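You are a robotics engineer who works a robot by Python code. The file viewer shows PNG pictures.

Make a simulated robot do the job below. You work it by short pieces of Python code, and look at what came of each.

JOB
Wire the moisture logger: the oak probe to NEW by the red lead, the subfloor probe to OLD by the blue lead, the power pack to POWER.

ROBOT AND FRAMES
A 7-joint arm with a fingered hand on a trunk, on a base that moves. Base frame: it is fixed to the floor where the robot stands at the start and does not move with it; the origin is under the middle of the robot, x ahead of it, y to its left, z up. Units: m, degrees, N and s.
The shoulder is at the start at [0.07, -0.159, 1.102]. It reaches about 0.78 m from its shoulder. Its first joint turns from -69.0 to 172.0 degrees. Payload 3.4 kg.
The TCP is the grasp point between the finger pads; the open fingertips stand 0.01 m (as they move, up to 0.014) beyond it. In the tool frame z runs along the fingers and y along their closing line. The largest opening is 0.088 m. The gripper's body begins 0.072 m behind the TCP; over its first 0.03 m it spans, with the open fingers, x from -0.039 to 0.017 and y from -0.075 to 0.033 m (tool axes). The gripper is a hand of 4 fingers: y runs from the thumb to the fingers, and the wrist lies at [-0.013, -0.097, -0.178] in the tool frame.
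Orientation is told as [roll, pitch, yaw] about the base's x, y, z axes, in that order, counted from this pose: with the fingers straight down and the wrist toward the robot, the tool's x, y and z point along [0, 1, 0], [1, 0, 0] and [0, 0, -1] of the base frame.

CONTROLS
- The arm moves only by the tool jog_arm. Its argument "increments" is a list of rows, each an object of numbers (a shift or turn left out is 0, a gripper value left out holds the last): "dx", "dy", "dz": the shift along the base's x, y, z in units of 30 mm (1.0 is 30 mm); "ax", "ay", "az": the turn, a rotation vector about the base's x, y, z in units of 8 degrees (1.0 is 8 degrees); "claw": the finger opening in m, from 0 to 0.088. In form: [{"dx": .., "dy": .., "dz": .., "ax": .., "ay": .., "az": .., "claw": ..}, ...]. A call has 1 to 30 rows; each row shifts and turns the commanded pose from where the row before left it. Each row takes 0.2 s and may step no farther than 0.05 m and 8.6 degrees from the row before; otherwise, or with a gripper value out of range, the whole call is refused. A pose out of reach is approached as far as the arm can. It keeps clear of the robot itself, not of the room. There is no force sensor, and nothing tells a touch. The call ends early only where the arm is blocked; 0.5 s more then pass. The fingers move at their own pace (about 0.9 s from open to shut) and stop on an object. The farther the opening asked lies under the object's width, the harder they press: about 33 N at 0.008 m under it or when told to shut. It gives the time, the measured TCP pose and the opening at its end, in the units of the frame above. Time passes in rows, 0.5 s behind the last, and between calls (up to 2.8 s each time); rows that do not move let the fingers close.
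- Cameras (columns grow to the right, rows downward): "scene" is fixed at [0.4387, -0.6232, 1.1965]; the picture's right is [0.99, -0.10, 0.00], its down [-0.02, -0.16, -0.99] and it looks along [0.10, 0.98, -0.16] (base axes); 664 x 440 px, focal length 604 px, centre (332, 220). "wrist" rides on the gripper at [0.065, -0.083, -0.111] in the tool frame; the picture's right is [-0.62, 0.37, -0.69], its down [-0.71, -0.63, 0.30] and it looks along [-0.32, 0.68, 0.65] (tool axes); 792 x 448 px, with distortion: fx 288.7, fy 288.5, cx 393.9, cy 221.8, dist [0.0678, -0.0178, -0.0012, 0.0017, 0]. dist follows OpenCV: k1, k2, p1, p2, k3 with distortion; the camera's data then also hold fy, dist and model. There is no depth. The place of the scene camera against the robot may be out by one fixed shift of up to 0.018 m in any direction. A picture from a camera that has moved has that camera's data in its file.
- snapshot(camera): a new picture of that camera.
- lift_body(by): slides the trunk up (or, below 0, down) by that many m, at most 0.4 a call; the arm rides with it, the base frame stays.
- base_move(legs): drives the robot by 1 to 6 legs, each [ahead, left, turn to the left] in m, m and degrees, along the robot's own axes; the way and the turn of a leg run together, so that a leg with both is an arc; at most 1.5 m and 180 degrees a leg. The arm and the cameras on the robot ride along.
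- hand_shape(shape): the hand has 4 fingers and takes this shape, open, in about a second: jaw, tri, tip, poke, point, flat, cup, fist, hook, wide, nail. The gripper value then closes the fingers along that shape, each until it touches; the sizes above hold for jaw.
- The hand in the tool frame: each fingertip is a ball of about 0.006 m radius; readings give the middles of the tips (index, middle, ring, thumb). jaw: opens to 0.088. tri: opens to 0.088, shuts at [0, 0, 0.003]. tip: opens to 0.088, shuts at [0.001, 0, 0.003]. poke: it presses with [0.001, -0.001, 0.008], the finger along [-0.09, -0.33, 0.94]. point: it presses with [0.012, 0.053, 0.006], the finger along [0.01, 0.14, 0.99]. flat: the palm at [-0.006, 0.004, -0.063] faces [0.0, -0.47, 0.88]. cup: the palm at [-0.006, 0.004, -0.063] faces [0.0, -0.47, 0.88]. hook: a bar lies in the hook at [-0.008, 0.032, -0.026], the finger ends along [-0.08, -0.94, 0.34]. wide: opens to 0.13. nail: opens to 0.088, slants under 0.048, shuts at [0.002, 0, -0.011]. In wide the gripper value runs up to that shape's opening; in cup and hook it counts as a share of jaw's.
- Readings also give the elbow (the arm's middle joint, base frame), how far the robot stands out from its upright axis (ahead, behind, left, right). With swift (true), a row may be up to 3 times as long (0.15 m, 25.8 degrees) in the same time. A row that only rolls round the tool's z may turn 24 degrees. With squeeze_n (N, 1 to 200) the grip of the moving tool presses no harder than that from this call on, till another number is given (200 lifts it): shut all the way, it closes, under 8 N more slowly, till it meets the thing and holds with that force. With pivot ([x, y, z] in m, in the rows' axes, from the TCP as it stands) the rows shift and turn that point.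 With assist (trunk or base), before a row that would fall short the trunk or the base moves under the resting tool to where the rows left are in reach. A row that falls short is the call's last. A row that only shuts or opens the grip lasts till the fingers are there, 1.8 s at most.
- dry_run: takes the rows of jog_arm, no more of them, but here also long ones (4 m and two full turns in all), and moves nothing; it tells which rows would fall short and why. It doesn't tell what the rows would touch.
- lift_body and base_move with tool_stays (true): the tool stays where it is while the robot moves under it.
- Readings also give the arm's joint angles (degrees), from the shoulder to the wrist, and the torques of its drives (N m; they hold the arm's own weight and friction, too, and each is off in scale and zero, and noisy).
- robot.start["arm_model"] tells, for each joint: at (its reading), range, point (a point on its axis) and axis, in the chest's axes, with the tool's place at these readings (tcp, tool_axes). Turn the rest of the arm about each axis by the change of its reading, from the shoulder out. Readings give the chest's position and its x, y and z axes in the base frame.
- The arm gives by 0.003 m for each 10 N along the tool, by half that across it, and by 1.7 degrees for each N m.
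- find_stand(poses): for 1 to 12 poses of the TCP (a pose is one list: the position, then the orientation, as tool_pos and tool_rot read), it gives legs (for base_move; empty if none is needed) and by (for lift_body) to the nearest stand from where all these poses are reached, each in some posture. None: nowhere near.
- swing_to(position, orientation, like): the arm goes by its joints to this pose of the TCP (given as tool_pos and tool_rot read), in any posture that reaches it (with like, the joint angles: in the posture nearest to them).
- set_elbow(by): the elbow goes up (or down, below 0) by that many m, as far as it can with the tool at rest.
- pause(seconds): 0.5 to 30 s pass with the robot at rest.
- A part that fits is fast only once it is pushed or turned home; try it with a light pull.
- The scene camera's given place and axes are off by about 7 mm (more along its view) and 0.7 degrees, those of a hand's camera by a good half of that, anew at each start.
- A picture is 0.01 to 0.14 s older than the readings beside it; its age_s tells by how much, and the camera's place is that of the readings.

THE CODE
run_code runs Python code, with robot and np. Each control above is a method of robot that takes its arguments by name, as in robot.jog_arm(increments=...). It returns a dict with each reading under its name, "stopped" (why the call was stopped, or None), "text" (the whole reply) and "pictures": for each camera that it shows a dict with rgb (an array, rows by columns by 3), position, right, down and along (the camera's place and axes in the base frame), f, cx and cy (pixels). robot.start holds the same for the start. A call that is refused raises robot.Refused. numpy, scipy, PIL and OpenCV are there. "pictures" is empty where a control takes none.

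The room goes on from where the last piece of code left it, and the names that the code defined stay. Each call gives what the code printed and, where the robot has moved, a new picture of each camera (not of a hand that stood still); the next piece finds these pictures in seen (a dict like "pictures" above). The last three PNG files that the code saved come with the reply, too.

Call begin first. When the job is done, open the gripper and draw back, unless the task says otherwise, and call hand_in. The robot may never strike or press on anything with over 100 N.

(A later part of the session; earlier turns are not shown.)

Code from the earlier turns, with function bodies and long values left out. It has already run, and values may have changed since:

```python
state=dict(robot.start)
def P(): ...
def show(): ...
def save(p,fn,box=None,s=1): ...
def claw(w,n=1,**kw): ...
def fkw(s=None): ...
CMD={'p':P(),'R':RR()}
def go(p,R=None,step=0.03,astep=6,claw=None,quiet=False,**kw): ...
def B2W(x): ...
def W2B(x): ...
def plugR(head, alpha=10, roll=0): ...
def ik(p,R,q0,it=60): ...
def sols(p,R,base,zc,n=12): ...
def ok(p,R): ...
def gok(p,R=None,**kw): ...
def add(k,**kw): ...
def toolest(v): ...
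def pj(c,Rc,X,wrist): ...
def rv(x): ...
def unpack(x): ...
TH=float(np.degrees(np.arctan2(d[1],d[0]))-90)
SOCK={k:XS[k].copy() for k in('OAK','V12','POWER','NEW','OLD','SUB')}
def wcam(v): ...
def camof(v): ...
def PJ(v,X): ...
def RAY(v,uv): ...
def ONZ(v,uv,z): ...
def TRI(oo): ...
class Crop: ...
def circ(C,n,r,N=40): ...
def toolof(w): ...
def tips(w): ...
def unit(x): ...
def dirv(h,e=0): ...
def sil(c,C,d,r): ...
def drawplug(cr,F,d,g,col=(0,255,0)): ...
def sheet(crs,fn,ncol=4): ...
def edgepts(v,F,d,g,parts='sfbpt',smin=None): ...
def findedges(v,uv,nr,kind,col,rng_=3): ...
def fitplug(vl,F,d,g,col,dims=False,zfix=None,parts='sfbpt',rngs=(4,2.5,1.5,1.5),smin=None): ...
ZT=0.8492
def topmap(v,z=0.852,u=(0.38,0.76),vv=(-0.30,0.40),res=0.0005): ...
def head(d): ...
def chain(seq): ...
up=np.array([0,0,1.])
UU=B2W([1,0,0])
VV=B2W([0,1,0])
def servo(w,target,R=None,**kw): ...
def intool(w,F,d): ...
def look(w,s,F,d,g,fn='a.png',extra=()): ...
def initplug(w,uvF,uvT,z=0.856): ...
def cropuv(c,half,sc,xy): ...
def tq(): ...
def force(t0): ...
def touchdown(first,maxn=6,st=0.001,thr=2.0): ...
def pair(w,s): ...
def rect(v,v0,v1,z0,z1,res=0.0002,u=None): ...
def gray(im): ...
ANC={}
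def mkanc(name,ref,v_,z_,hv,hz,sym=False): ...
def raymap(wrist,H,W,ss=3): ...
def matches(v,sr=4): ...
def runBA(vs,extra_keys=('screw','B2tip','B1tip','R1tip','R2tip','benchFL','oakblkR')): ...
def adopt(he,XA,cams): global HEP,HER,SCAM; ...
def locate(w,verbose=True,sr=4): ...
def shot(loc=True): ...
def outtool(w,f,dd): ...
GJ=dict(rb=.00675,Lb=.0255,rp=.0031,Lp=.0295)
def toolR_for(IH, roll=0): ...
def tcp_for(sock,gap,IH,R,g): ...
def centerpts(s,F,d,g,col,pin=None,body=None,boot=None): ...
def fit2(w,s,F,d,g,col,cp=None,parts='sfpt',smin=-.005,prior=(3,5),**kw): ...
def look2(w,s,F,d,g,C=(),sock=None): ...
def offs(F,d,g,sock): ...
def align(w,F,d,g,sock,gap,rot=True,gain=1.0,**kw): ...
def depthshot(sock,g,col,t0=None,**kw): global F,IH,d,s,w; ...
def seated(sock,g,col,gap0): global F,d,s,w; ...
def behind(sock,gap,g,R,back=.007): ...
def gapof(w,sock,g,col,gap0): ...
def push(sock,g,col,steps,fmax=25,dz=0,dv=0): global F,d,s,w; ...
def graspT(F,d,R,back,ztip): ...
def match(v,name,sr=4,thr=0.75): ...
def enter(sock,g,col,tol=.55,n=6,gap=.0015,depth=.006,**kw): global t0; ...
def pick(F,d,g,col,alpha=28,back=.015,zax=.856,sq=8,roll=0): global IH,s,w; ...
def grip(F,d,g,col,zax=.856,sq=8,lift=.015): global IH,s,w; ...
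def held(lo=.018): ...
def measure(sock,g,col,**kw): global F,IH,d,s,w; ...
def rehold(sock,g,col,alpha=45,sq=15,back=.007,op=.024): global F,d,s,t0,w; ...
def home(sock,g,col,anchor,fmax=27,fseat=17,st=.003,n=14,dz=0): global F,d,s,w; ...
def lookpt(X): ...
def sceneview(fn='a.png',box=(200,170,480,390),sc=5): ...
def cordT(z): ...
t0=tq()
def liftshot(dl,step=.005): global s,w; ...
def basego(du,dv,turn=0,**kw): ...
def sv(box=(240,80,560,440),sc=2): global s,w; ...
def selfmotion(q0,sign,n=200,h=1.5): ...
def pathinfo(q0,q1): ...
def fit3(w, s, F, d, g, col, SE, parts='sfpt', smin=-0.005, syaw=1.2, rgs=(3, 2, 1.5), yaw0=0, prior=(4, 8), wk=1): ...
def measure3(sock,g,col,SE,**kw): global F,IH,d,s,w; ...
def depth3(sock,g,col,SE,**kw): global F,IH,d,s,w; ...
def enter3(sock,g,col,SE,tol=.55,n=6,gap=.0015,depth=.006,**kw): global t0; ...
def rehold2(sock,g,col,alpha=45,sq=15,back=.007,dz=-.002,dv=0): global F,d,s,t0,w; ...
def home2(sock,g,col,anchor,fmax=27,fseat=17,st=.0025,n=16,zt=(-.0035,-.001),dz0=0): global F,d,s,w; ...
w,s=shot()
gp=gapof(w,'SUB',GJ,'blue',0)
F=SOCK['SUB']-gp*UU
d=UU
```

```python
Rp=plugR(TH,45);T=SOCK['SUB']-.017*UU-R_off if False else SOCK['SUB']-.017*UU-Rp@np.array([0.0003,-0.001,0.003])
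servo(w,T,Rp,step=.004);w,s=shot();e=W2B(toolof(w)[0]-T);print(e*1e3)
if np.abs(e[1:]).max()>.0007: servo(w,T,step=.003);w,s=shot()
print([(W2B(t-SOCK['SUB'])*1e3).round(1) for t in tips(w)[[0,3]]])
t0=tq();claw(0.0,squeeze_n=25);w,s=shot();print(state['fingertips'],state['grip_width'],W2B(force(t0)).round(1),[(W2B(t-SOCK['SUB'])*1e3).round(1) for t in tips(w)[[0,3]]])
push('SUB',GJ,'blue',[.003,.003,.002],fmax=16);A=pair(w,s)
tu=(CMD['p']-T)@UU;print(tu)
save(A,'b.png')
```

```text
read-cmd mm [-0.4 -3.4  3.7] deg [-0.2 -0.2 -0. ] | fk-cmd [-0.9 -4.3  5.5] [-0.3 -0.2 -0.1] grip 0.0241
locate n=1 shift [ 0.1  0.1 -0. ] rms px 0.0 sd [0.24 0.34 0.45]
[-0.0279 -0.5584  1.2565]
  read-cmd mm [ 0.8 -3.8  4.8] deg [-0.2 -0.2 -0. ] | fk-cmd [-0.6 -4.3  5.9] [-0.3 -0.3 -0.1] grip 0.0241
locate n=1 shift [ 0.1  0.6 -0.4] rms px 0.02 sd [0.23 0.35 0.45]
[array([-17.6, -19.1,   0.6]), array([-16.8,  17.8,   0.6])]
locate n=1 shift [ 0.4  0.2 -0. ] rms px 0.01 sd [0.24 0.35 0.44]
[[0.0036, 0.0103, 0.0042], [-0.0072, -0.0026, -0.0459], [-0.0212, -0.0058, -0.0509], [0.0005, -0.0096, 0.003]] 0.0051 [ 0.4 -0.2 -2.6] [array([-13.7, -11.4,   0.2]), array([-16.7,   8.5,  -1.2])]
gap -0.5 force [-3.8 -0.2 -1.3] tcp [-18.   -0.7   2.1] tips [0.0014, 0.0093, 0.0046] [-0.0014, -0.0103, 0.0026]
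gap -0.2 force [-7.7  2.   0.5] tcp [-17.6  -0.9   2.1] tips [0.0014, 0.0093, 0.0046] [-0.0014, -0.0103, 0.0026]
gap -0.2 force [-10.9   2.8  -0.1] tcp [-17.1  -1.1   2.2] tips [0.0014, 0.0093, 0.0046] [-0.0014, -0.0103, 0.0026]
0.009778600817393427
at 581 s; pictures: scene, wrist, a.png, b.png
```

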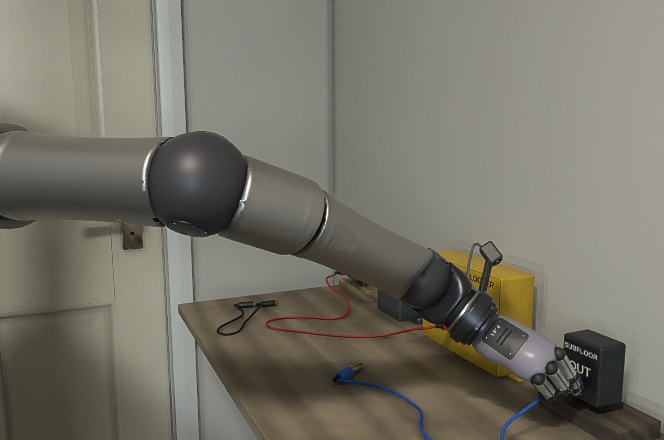

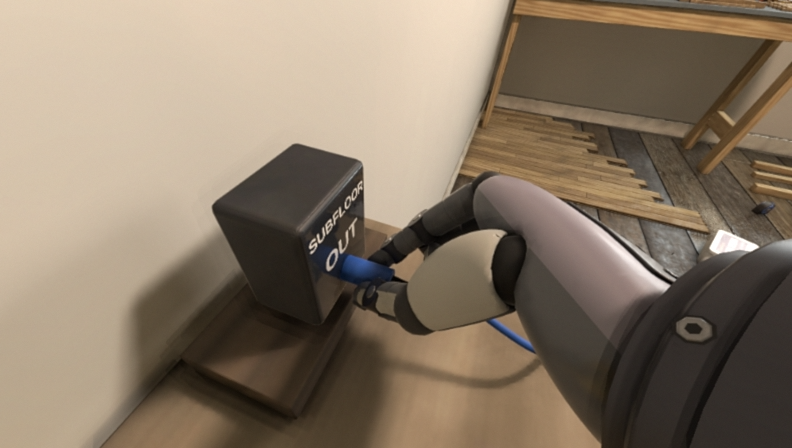

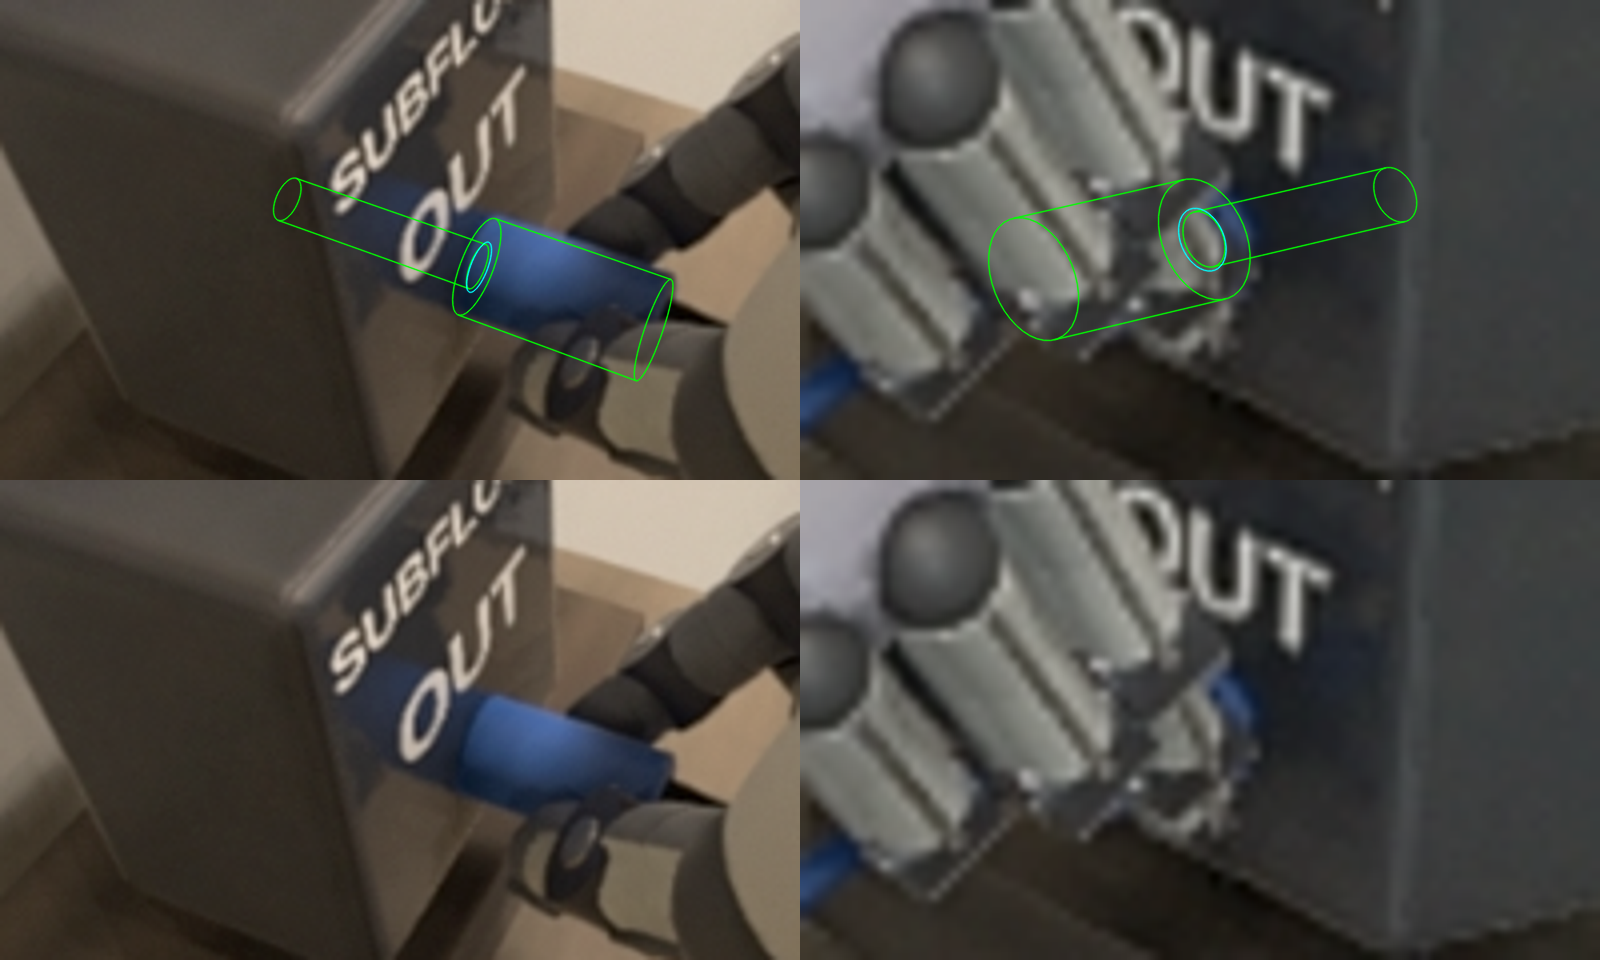

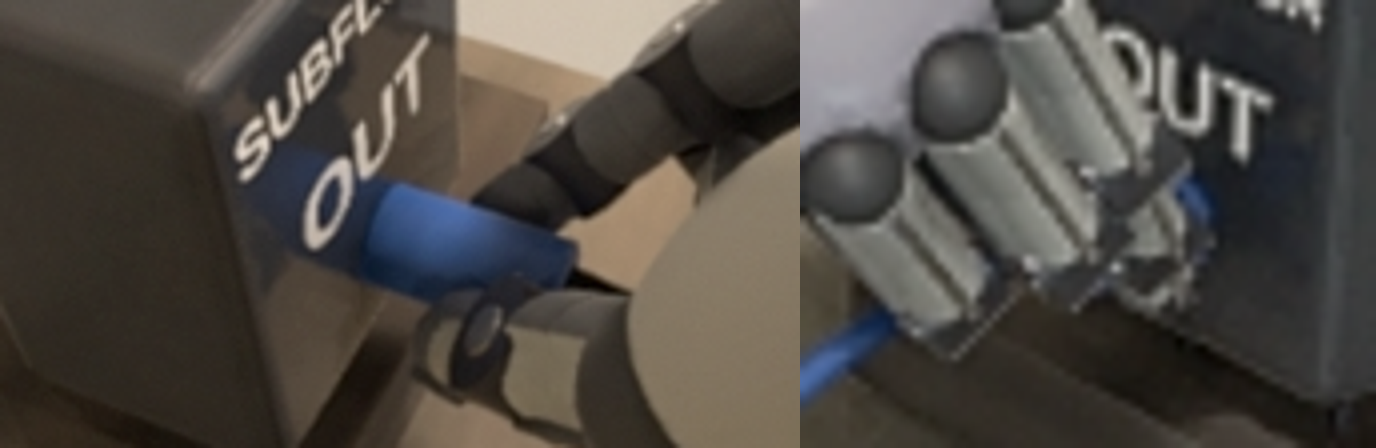

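```python
push('SUB',GJ,'blue',[.003,.003],fmax=18)
f=W2B(force(t0));push('SUB',GJ,'blue',[f[0]*.0006,-.003]);f=W2B(force(t0))
if f[0]<3: push('SUB',GJ,'blue',[-.002])
go(CMD['p']+.003*UU,quiet=True);claw(0.024);gok(CMD['p']+.035*up-.012*UU,step=.008);w,s=shot();print('gap',gapof(w,'SUB',GJ,'blue',0));look2(w,s,SOCK['SUB'],UU,GJ,(),'SUB')
gok(B2W([.56,-.10,.95]),plugR(TH+20,28),step=.02,astep=5);w,s=shot();show();save(topmap(w,u=(.36,.76),vv=(-.35,.2)),'c.png')
```

```text
gap -0.2 force [-14.8   3.9   0.7] tcp [-16.3  -1.6   1.8] tips [0.0014, 0.0093, 0.0046] [-0.0034, -0.0101, 0.0019]
locate: no features
gap -0.5 force [-19.1   5.4  -0.1] tcp [-14.5  -1.4   2.5] tips [0.0014, 0.0093, 0.0046] [-0.0047, -0.0105, 0.0013]
gap -0.5 force [ 3.9 -2.2 -7.3] tcp [-14.7  -0.8  -1.4] tips [0.0003, 0.008, 0.0027] [-0.0023, -0.0084, 0.002]
gap -0.8 force [  7.2   0.6 -13.1] tcp [-16.4   0.3  -4.1] tips [0.0011, 0.0066, 0.0027] [-0.0012, -0.0059, 0.0018]
  read-cmd mm [-1.4 -4.7  2.8] deg [-0.1 -0.1 -0.2] | fk-cmd [-3.3 -4.5  3.7] [-0.3 -0.3 -0.1] grip 0.0255
locate n=1 shift [ 0.2  0.1 -0. ] rms px 0.01 sd [0.24 0.29 0.48]
gap -0.0005
  read-cmd mm [-0.9 -5.3  3.8] deg [-0.2 -0.1  0.1] | fk-cmd [-3.8 -5.   4.5] [-0.2 -0.3  0.1] grip 0.0251
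locate n=4 shift [ 0.5 -0.2 -0.2] rms px 0.12 sd [0.24 0.14 0.22]
t 593.3 pos [0.5617, 0.0786, 0.9538] rot [28.0, -0.2, -51.3] grip 0.0251 q [122.3, 103.4, 54.9, 122.3, 36.6, 90.7, -49.2] base [-0.0607, 0.0796, 49.5] chest [-0.0589, 0.0788, 1.1406] elbow [0.3014, -0.1696, 1.106]
at 593 s; pictures: scene, wrist, a.png, c.png
```

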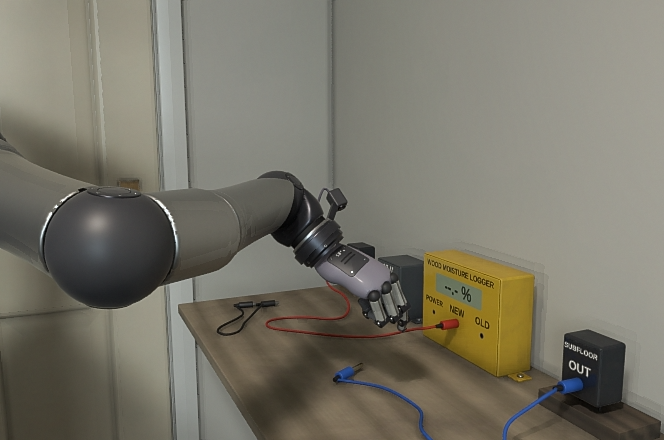

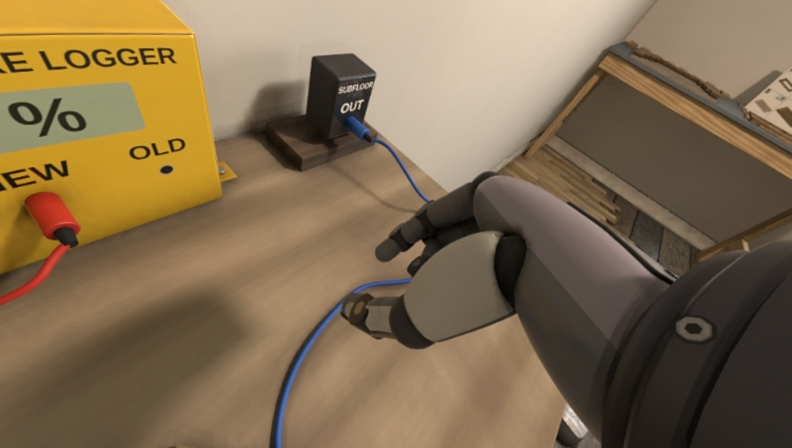

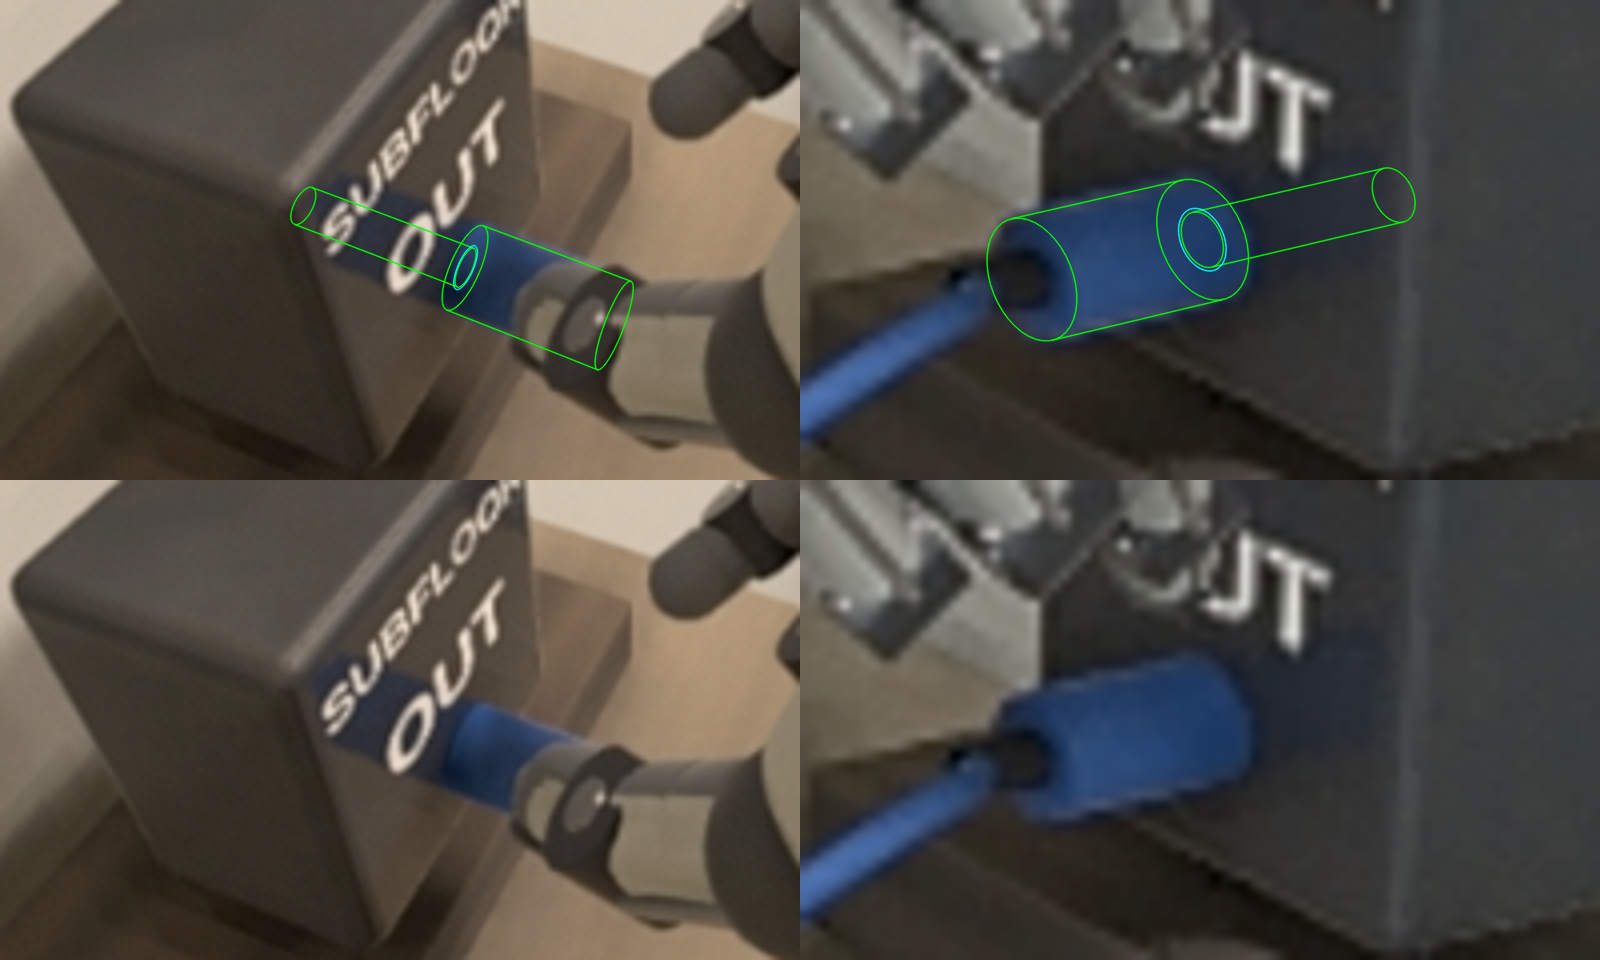

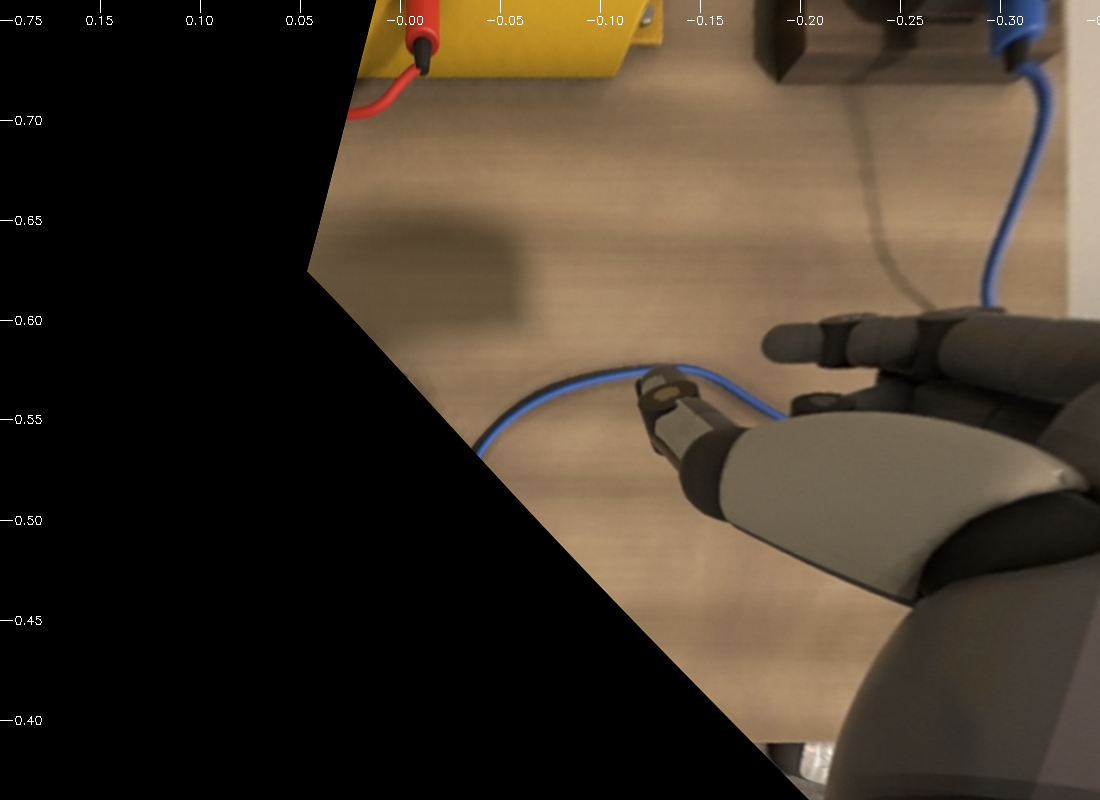

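```python
gok(B2W([.545,-.055,.90]),plugR(TH+28,20),step=.015,astep=5);w,s=shot();show()
F,d=B2W([.548,-.025,.856]),dirv(TH+30)
save(topmap(w,z=.855,u=(.46,.66),vv=(-.16,.06),res=.0002),'c.png');save(Crop(s,PJ(s,F)[0],(50,35),10,1.3).im,'b.png')
```

```text
read-cmd mm [-2.  -3.3  4.5] deg [ 0.1 -0.5  0.1] | fk-cmd [-2.9 -2.7  4.6] [ 0.  -0.6 -0. ] grip 0.0251
locate n=3 shift [ 0.7 -0.  -0. ] rms px 0.05 sd [0.31 0.18 0.24]
t 594.8 pos [0.5321, 0.1184, 0.9045] rot [20.4, -0.3, -43.3] grip 0.0251 q [118.6, 93.8, 47.6, 121.8, 39.5, 87.2, -45.5] base [-0.0607, 0.0796, 49.5] chest [-0.0588, 0.0791, 1.1406] elbow [0.3277, -0.1409, 1.1246]
at 595 s; pictures: scene, wrist, c.png, b.png
```

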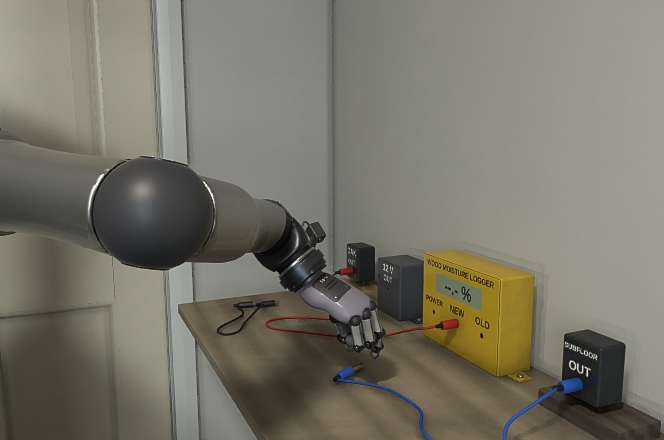

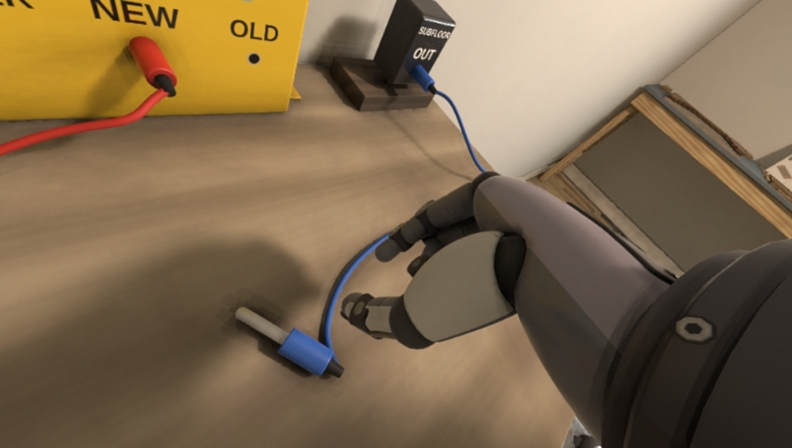

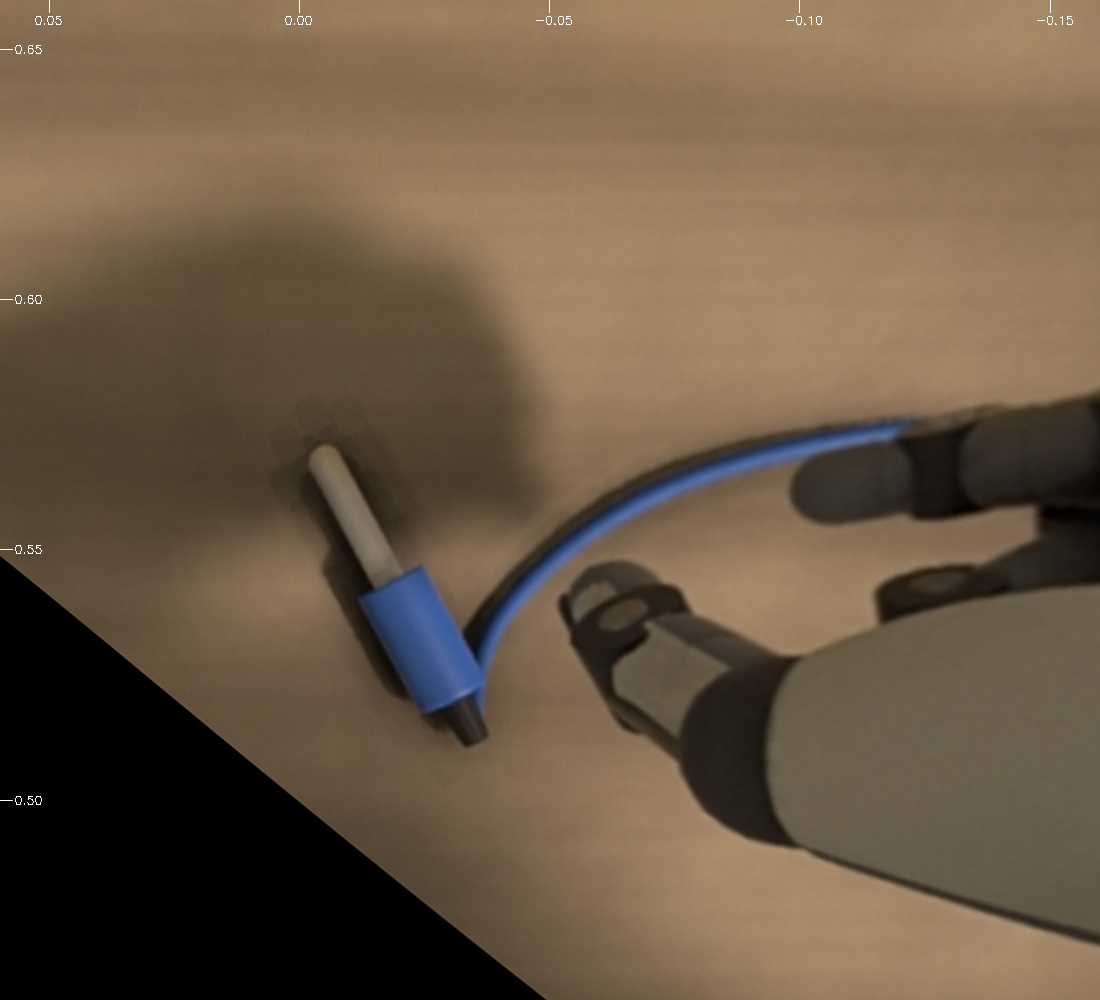

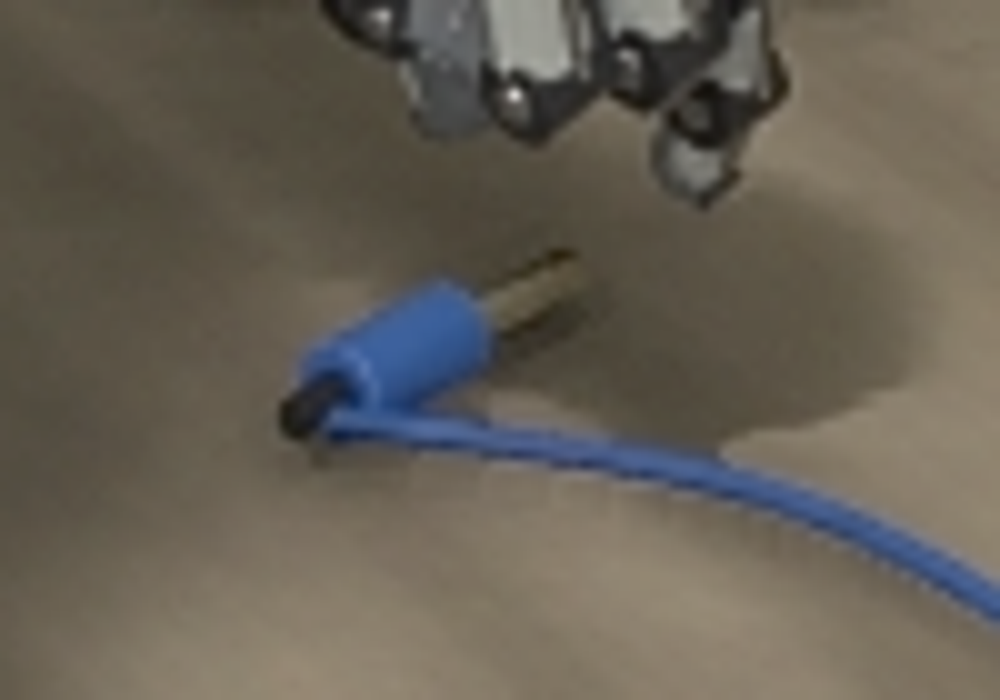

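```python
Rr_=plugR(TH+15,12)
def tipT(u,v,z,R): return B2W([u,v,z])-R@np.array([0.0005,-0.0005,0.003])
claw(0.0,squeeze_n=4)
chain([(tipT(.587,-.078,ZT+.03,Rr_),Rr_),(tipT(.587,-.078,ZT+.008,Rr_),Rr_),(tipT(.50,-.085,ZT+.008,Rr_),Rr_)])
servo(w,tipT(.587,-.078,ZT+.03,Rr_),Rr_,step=.01,astep=4);w,s=shot()
servo(w,tipT(.587,-.078,ZT+.014,Rr_),Rr_,step=.004);t0=tq()
for i in range(9):
    go(CMD['p']-.001*up,quiet=True);f=force(t0);z=(P()[2]+fkw()[0][2])/2;print('  z',round(z,4),'cmd',round(CMD['p'][2],4),'F',W2B(f).round(1))
    if f[2]>1.8 and z<ZT+.0135: break
go(CMD['p']+.0012*up,quiet=True);w,s=shot();print(tips(w)[[0,3],2]-ZT);A=pair(w,s)
go(CMD['p']+B2W([-.04,-.003,0]),step=.004);w,s=shot();print(tips(w)[[0,3],2]-ZT,W2B(force(t0)).round(1))
save(np.vstack([A,pair(w,s)]),'a.png');save(topmap(w,z=.855,u=(.46,.66),vv=(-.16,.06),res=.0002),'c.png')
```

```text
[2, 3, 5] every row is in reach

  read-cmd mm [-2.  -5.   1.6] deg [-0.  -0.   0.1] | fk-cmd [-4.6 -3.5  4.1] [-0.  -0.2  0.1] grip 0.0002
locate n=1 shift [0.4 0.  0.5] rms px 0.0 sd [0.4  0.3  0.36]
  read-cmd mm [-0.1 -2.7  3.5] deg [ 0.1 -0.1  0.1] | fk-cmd [-3.7 -2.5  4.2] [ 0.  -0.2  0. ] grip 0.0002
  z 0.8655 cmd 0.8618 F [0.1 0.1 0.2]
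  z 0.8646 cmd 0.8608 F [ 0.2 -0.2 -0.1]
  z 0.8637 cmd 0.8598 F [0.1 0.1 0.2]
  z 0.8626 cmd 0.8588 F [ 0.3 -0.1  0.1]
  z 0.8612 cmd 0.8578 F [ 0.9 -0.1 -0.2]
  z 0.8619 cmd 0.8568 F [-0.3 -0.2  2. ]
locate: no features
[0.0089 0.0089]
  read-cmd mm [-0.3 -3.3  3.7] deg [ 0.1 -0.1  0.1] | fk-cmd [-2.3 -3.4  4.9] [ 0.1 -0.2  0.1] grip 0.0002
locate: no features
[0.0098 0.008 ] [ 2.1 -0.3  0.7]
at 610 s; pictures: scene, wrist, a.png, c.png
```

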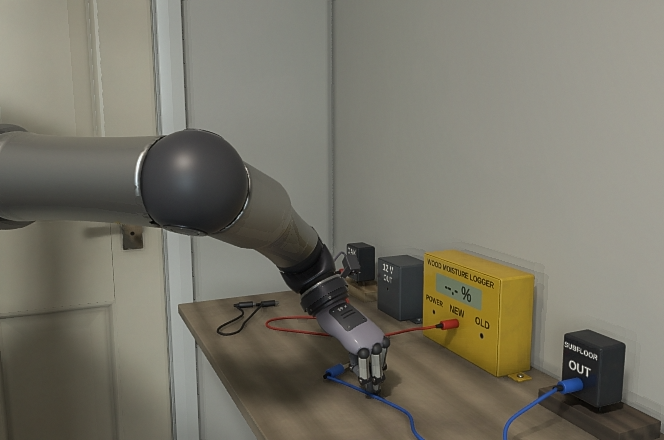

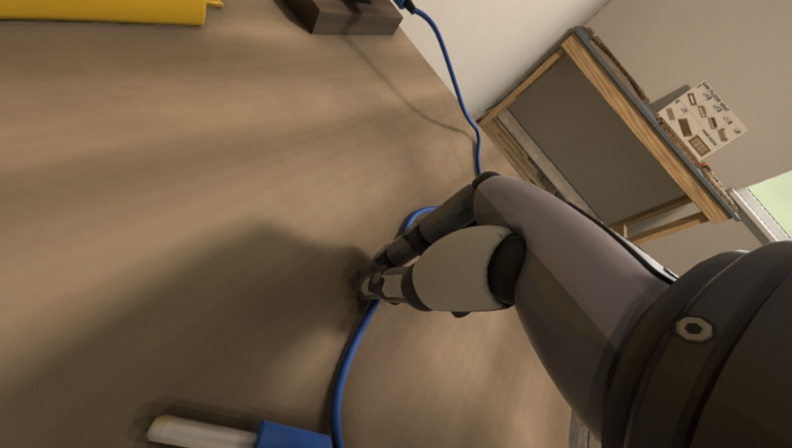

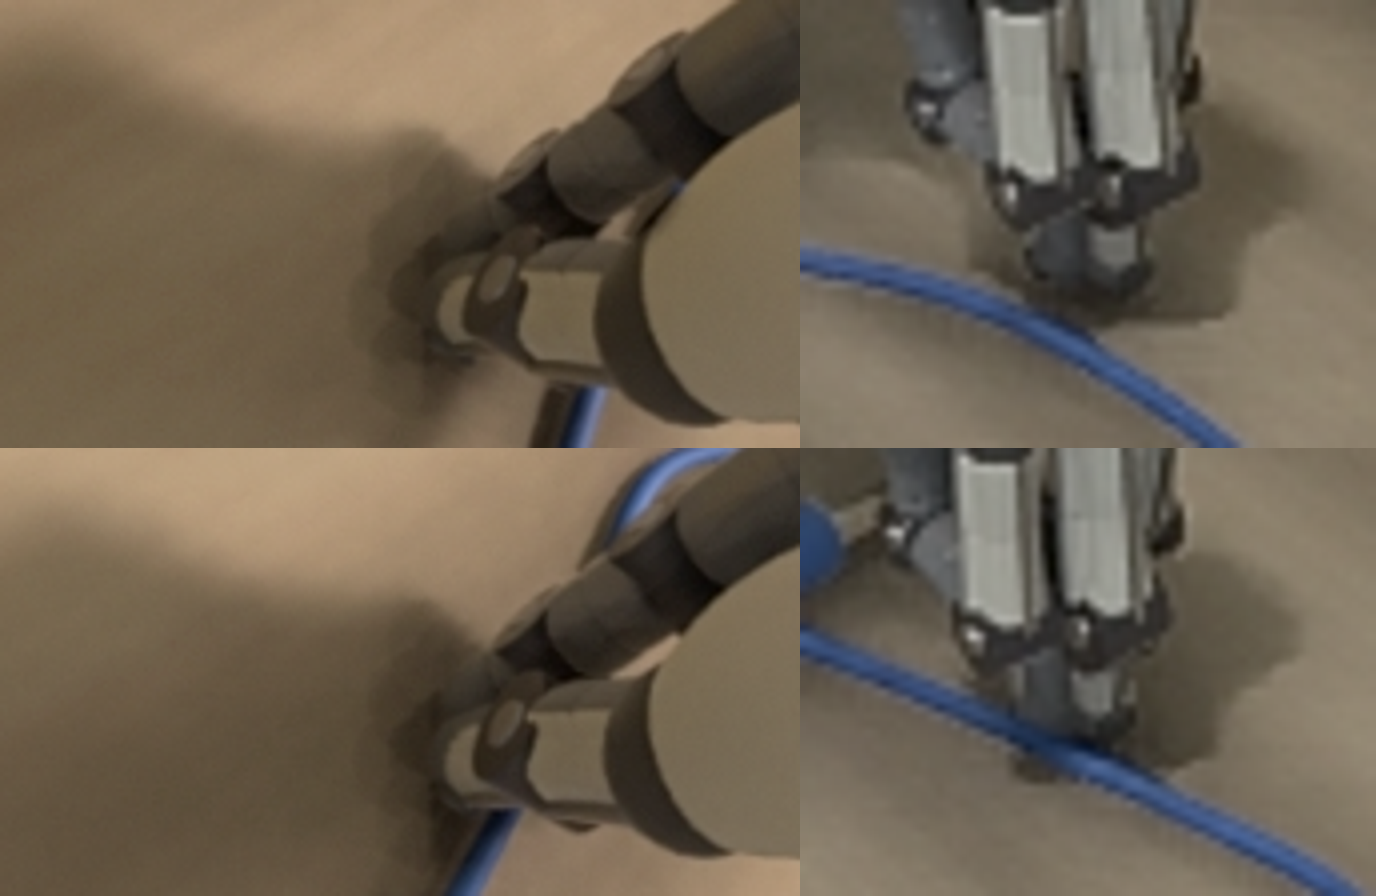

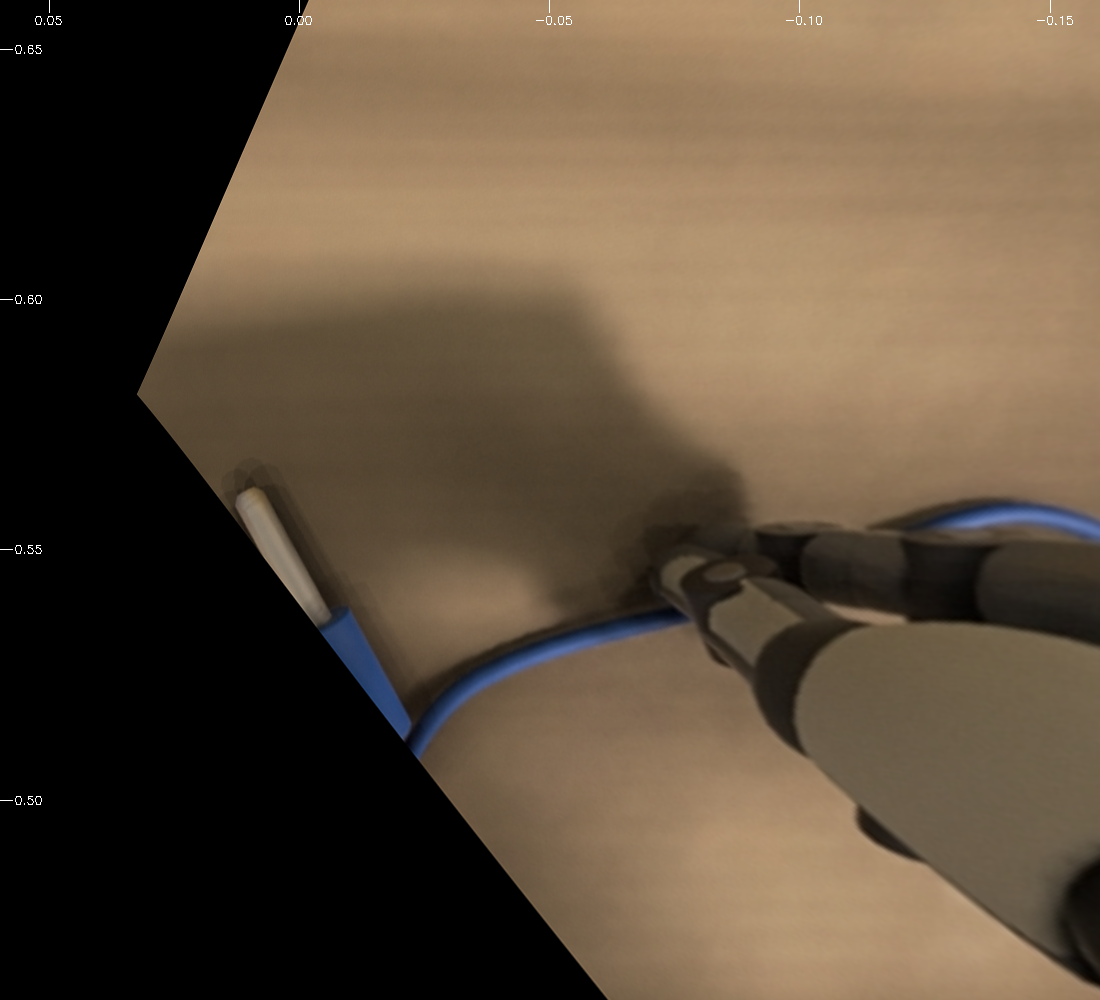

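```python
gok(CMD['p']+B2W([-.055,0.004,0]),step=.004);w,s=shot(False);print(W2B(force(t0)).round(1))
go(CMD['p']+B2W([.004,0,.035]),step=.006)
gok(B2W([.53,-.03,.905]),plugR(TH+28,20),step=.012,astep=4);claw(.024);w,s=shot();show()
save(topmap(w,z=.855,u=(.42,.66),vv=(-.16,.08),res=.00025),'c.png');save(Crop(s,PJ(s,B2W([.52,-.03,.856]))[0],(60,40),8,1.3).im,'b.png')
```

```text
read-cmd mm [-1.5 -4.2  3.2] deg [ 0.1 -0.1  0.1] | fk-cmd [-3.  -4.4  5.2] [-0.1 -0.2  0. ] grip 0.0002
[ 2.1 -1.  -3. ]
  read-cmd mm [-1.9 -3.6  1.9] deg [ 0.1 -0.1  0.1] | fk-cmd [-3.  -2.9  5. ] [ 0.1 -0.2  0.1] grip 0.0002
  read-cmd mm [-2.  -3.1  2.2] deg [-0.1 -0.1  0.1] | fk-cmd [-2.5 -4.2  4. ] [-0.2 -0.2  0. ] grip 0.0002
locate n=4 shift [ 0.7 -0.4 -0. ] rms px 0.03 sd [0.12 0.14 0.18]
t 620.5 pos [0.5098, 0.1375, 0.9072] rot [20.1, 0.0, -43.3] grip 0.0242 q [119.5, 90.4, 46.1, 125.3, 41.3, 90.6, -40.5] base [-0.0607, 0.0796, 49.5] chest [-0.058, 0.0787, 1.142] elbow [0.3365, -0.1317, 1.1351]
at 620 s; pictures: scene, wrist, c.png, b.png
```

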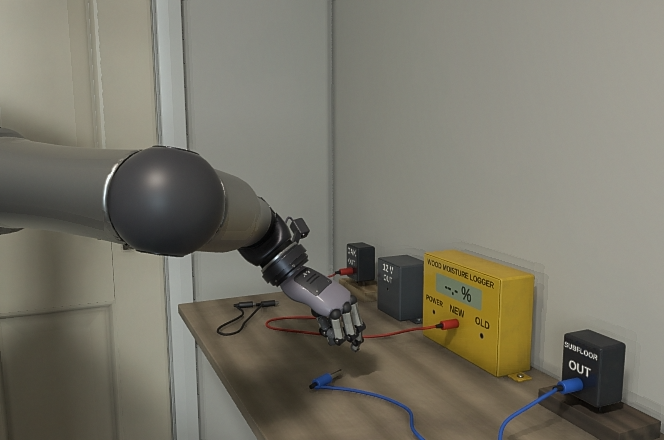

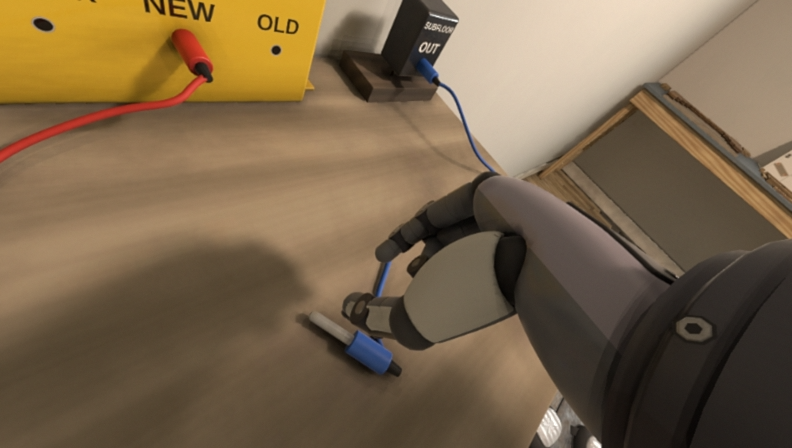

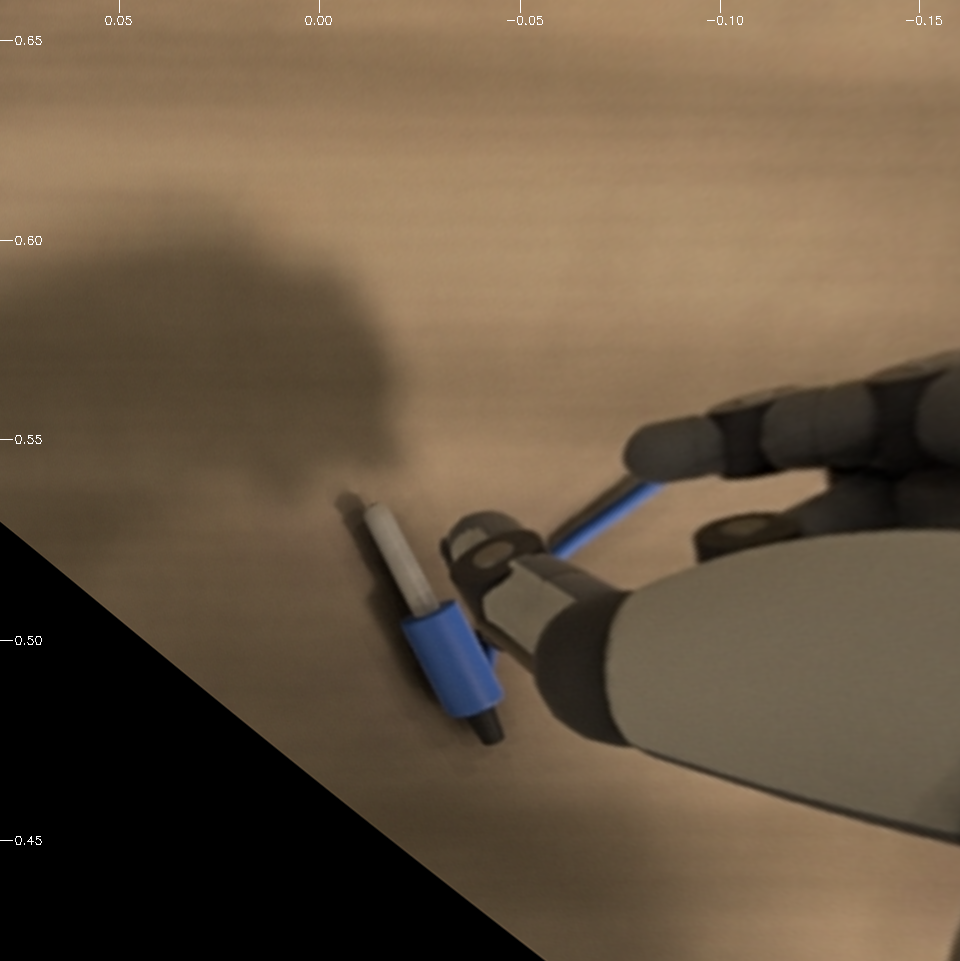

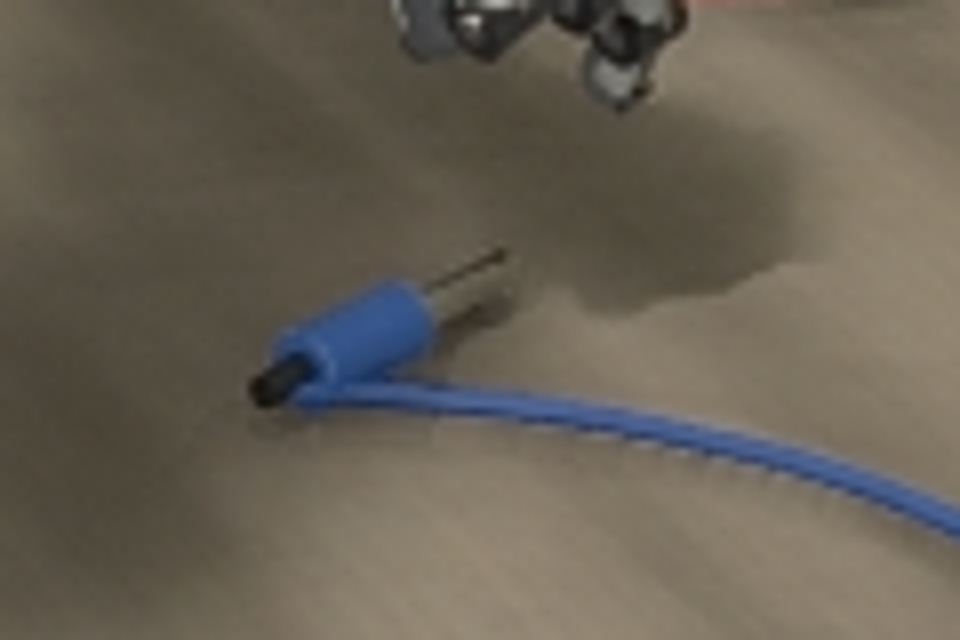

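```python
F,d=initplug(w,(353,342),(311,316));F,d,_=fitplug([w],F,d,GJ,'blue',zfix=.856,rngs=(6,4,2,1.5));look(w,s,F,d,GJ)
Rg=plugR(head(d),25);print(chain([(graspT(F,d,Rg,.006,ZT+.024),Rg),(graspT(F,d,Rg,.006,ZT+.006),Rg),(B2W([.64,-.075,ZT+.015]),plugR(TH+10,25))])['stopped'])
claw(.019)
F,d=pick(F,d,GJ,'blue',alpha=25,back=.006);look(w,s,F,d,GJ)
```

```text
plug F [ 0.5067 -0.0266  0.856 ] head(bench) 27.4 elev -0.0 dims  med res 0.42
[1, 2, 4] every row is in reach

None
  read-cmd mm [-2.2 -4.5  2. ] deg [ 0.2 -0.2  0.2] | fk-cmd [-3.9 -5.2  4.6] [ 0.1 -0.3  0.2] grip 0.0182
locate: no features
plug F [ 0.5076 -0.0264  0.856 ] head(bench) 27.7 elev -0.0 dims  med res 0.16
in tool: F [ 0.9 -0.6 22.5] yaw -0.2 alpha 25.1
  read-cmd mm [-2.2 -5.3  4.1] deg [ 0.3 -0.2 -0. ] | fk-cmd [-3.6 -4.5  4.9] [ 0.3 -0.2 -0.1] grip 0.0182
  z 0.866 cmd 0.8612 F [ 0.9 -0.3 -1.8]
  z 0.864 cmd 0.8602 F [0. 0. 0.]
  z 0.8633 cmd 0.8592 F [ 1.2 -0.4 -1.9]
  z 0.8626 cmd 0.8582 F [ 0.8 -0.4 -1.6]
  z 0.8619 cmd 0.8572 F [0.4 0.1 1.2]
  z 0.8617 cmd 0.8562 F [-0.8 -0.6  3.4]
locate: no features
plug F [ 0.5077 -0.0271  0.856 ] head(bench) 28.1 elev 0.0 dims  med res 0.03
in tool: F [ 3.2 -0.6  7.3] yaw -0.7 alpha 25.1
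[0.0092 0.0098]
at 628 s; pictures: scene, wrist, a.png, raw.png
```

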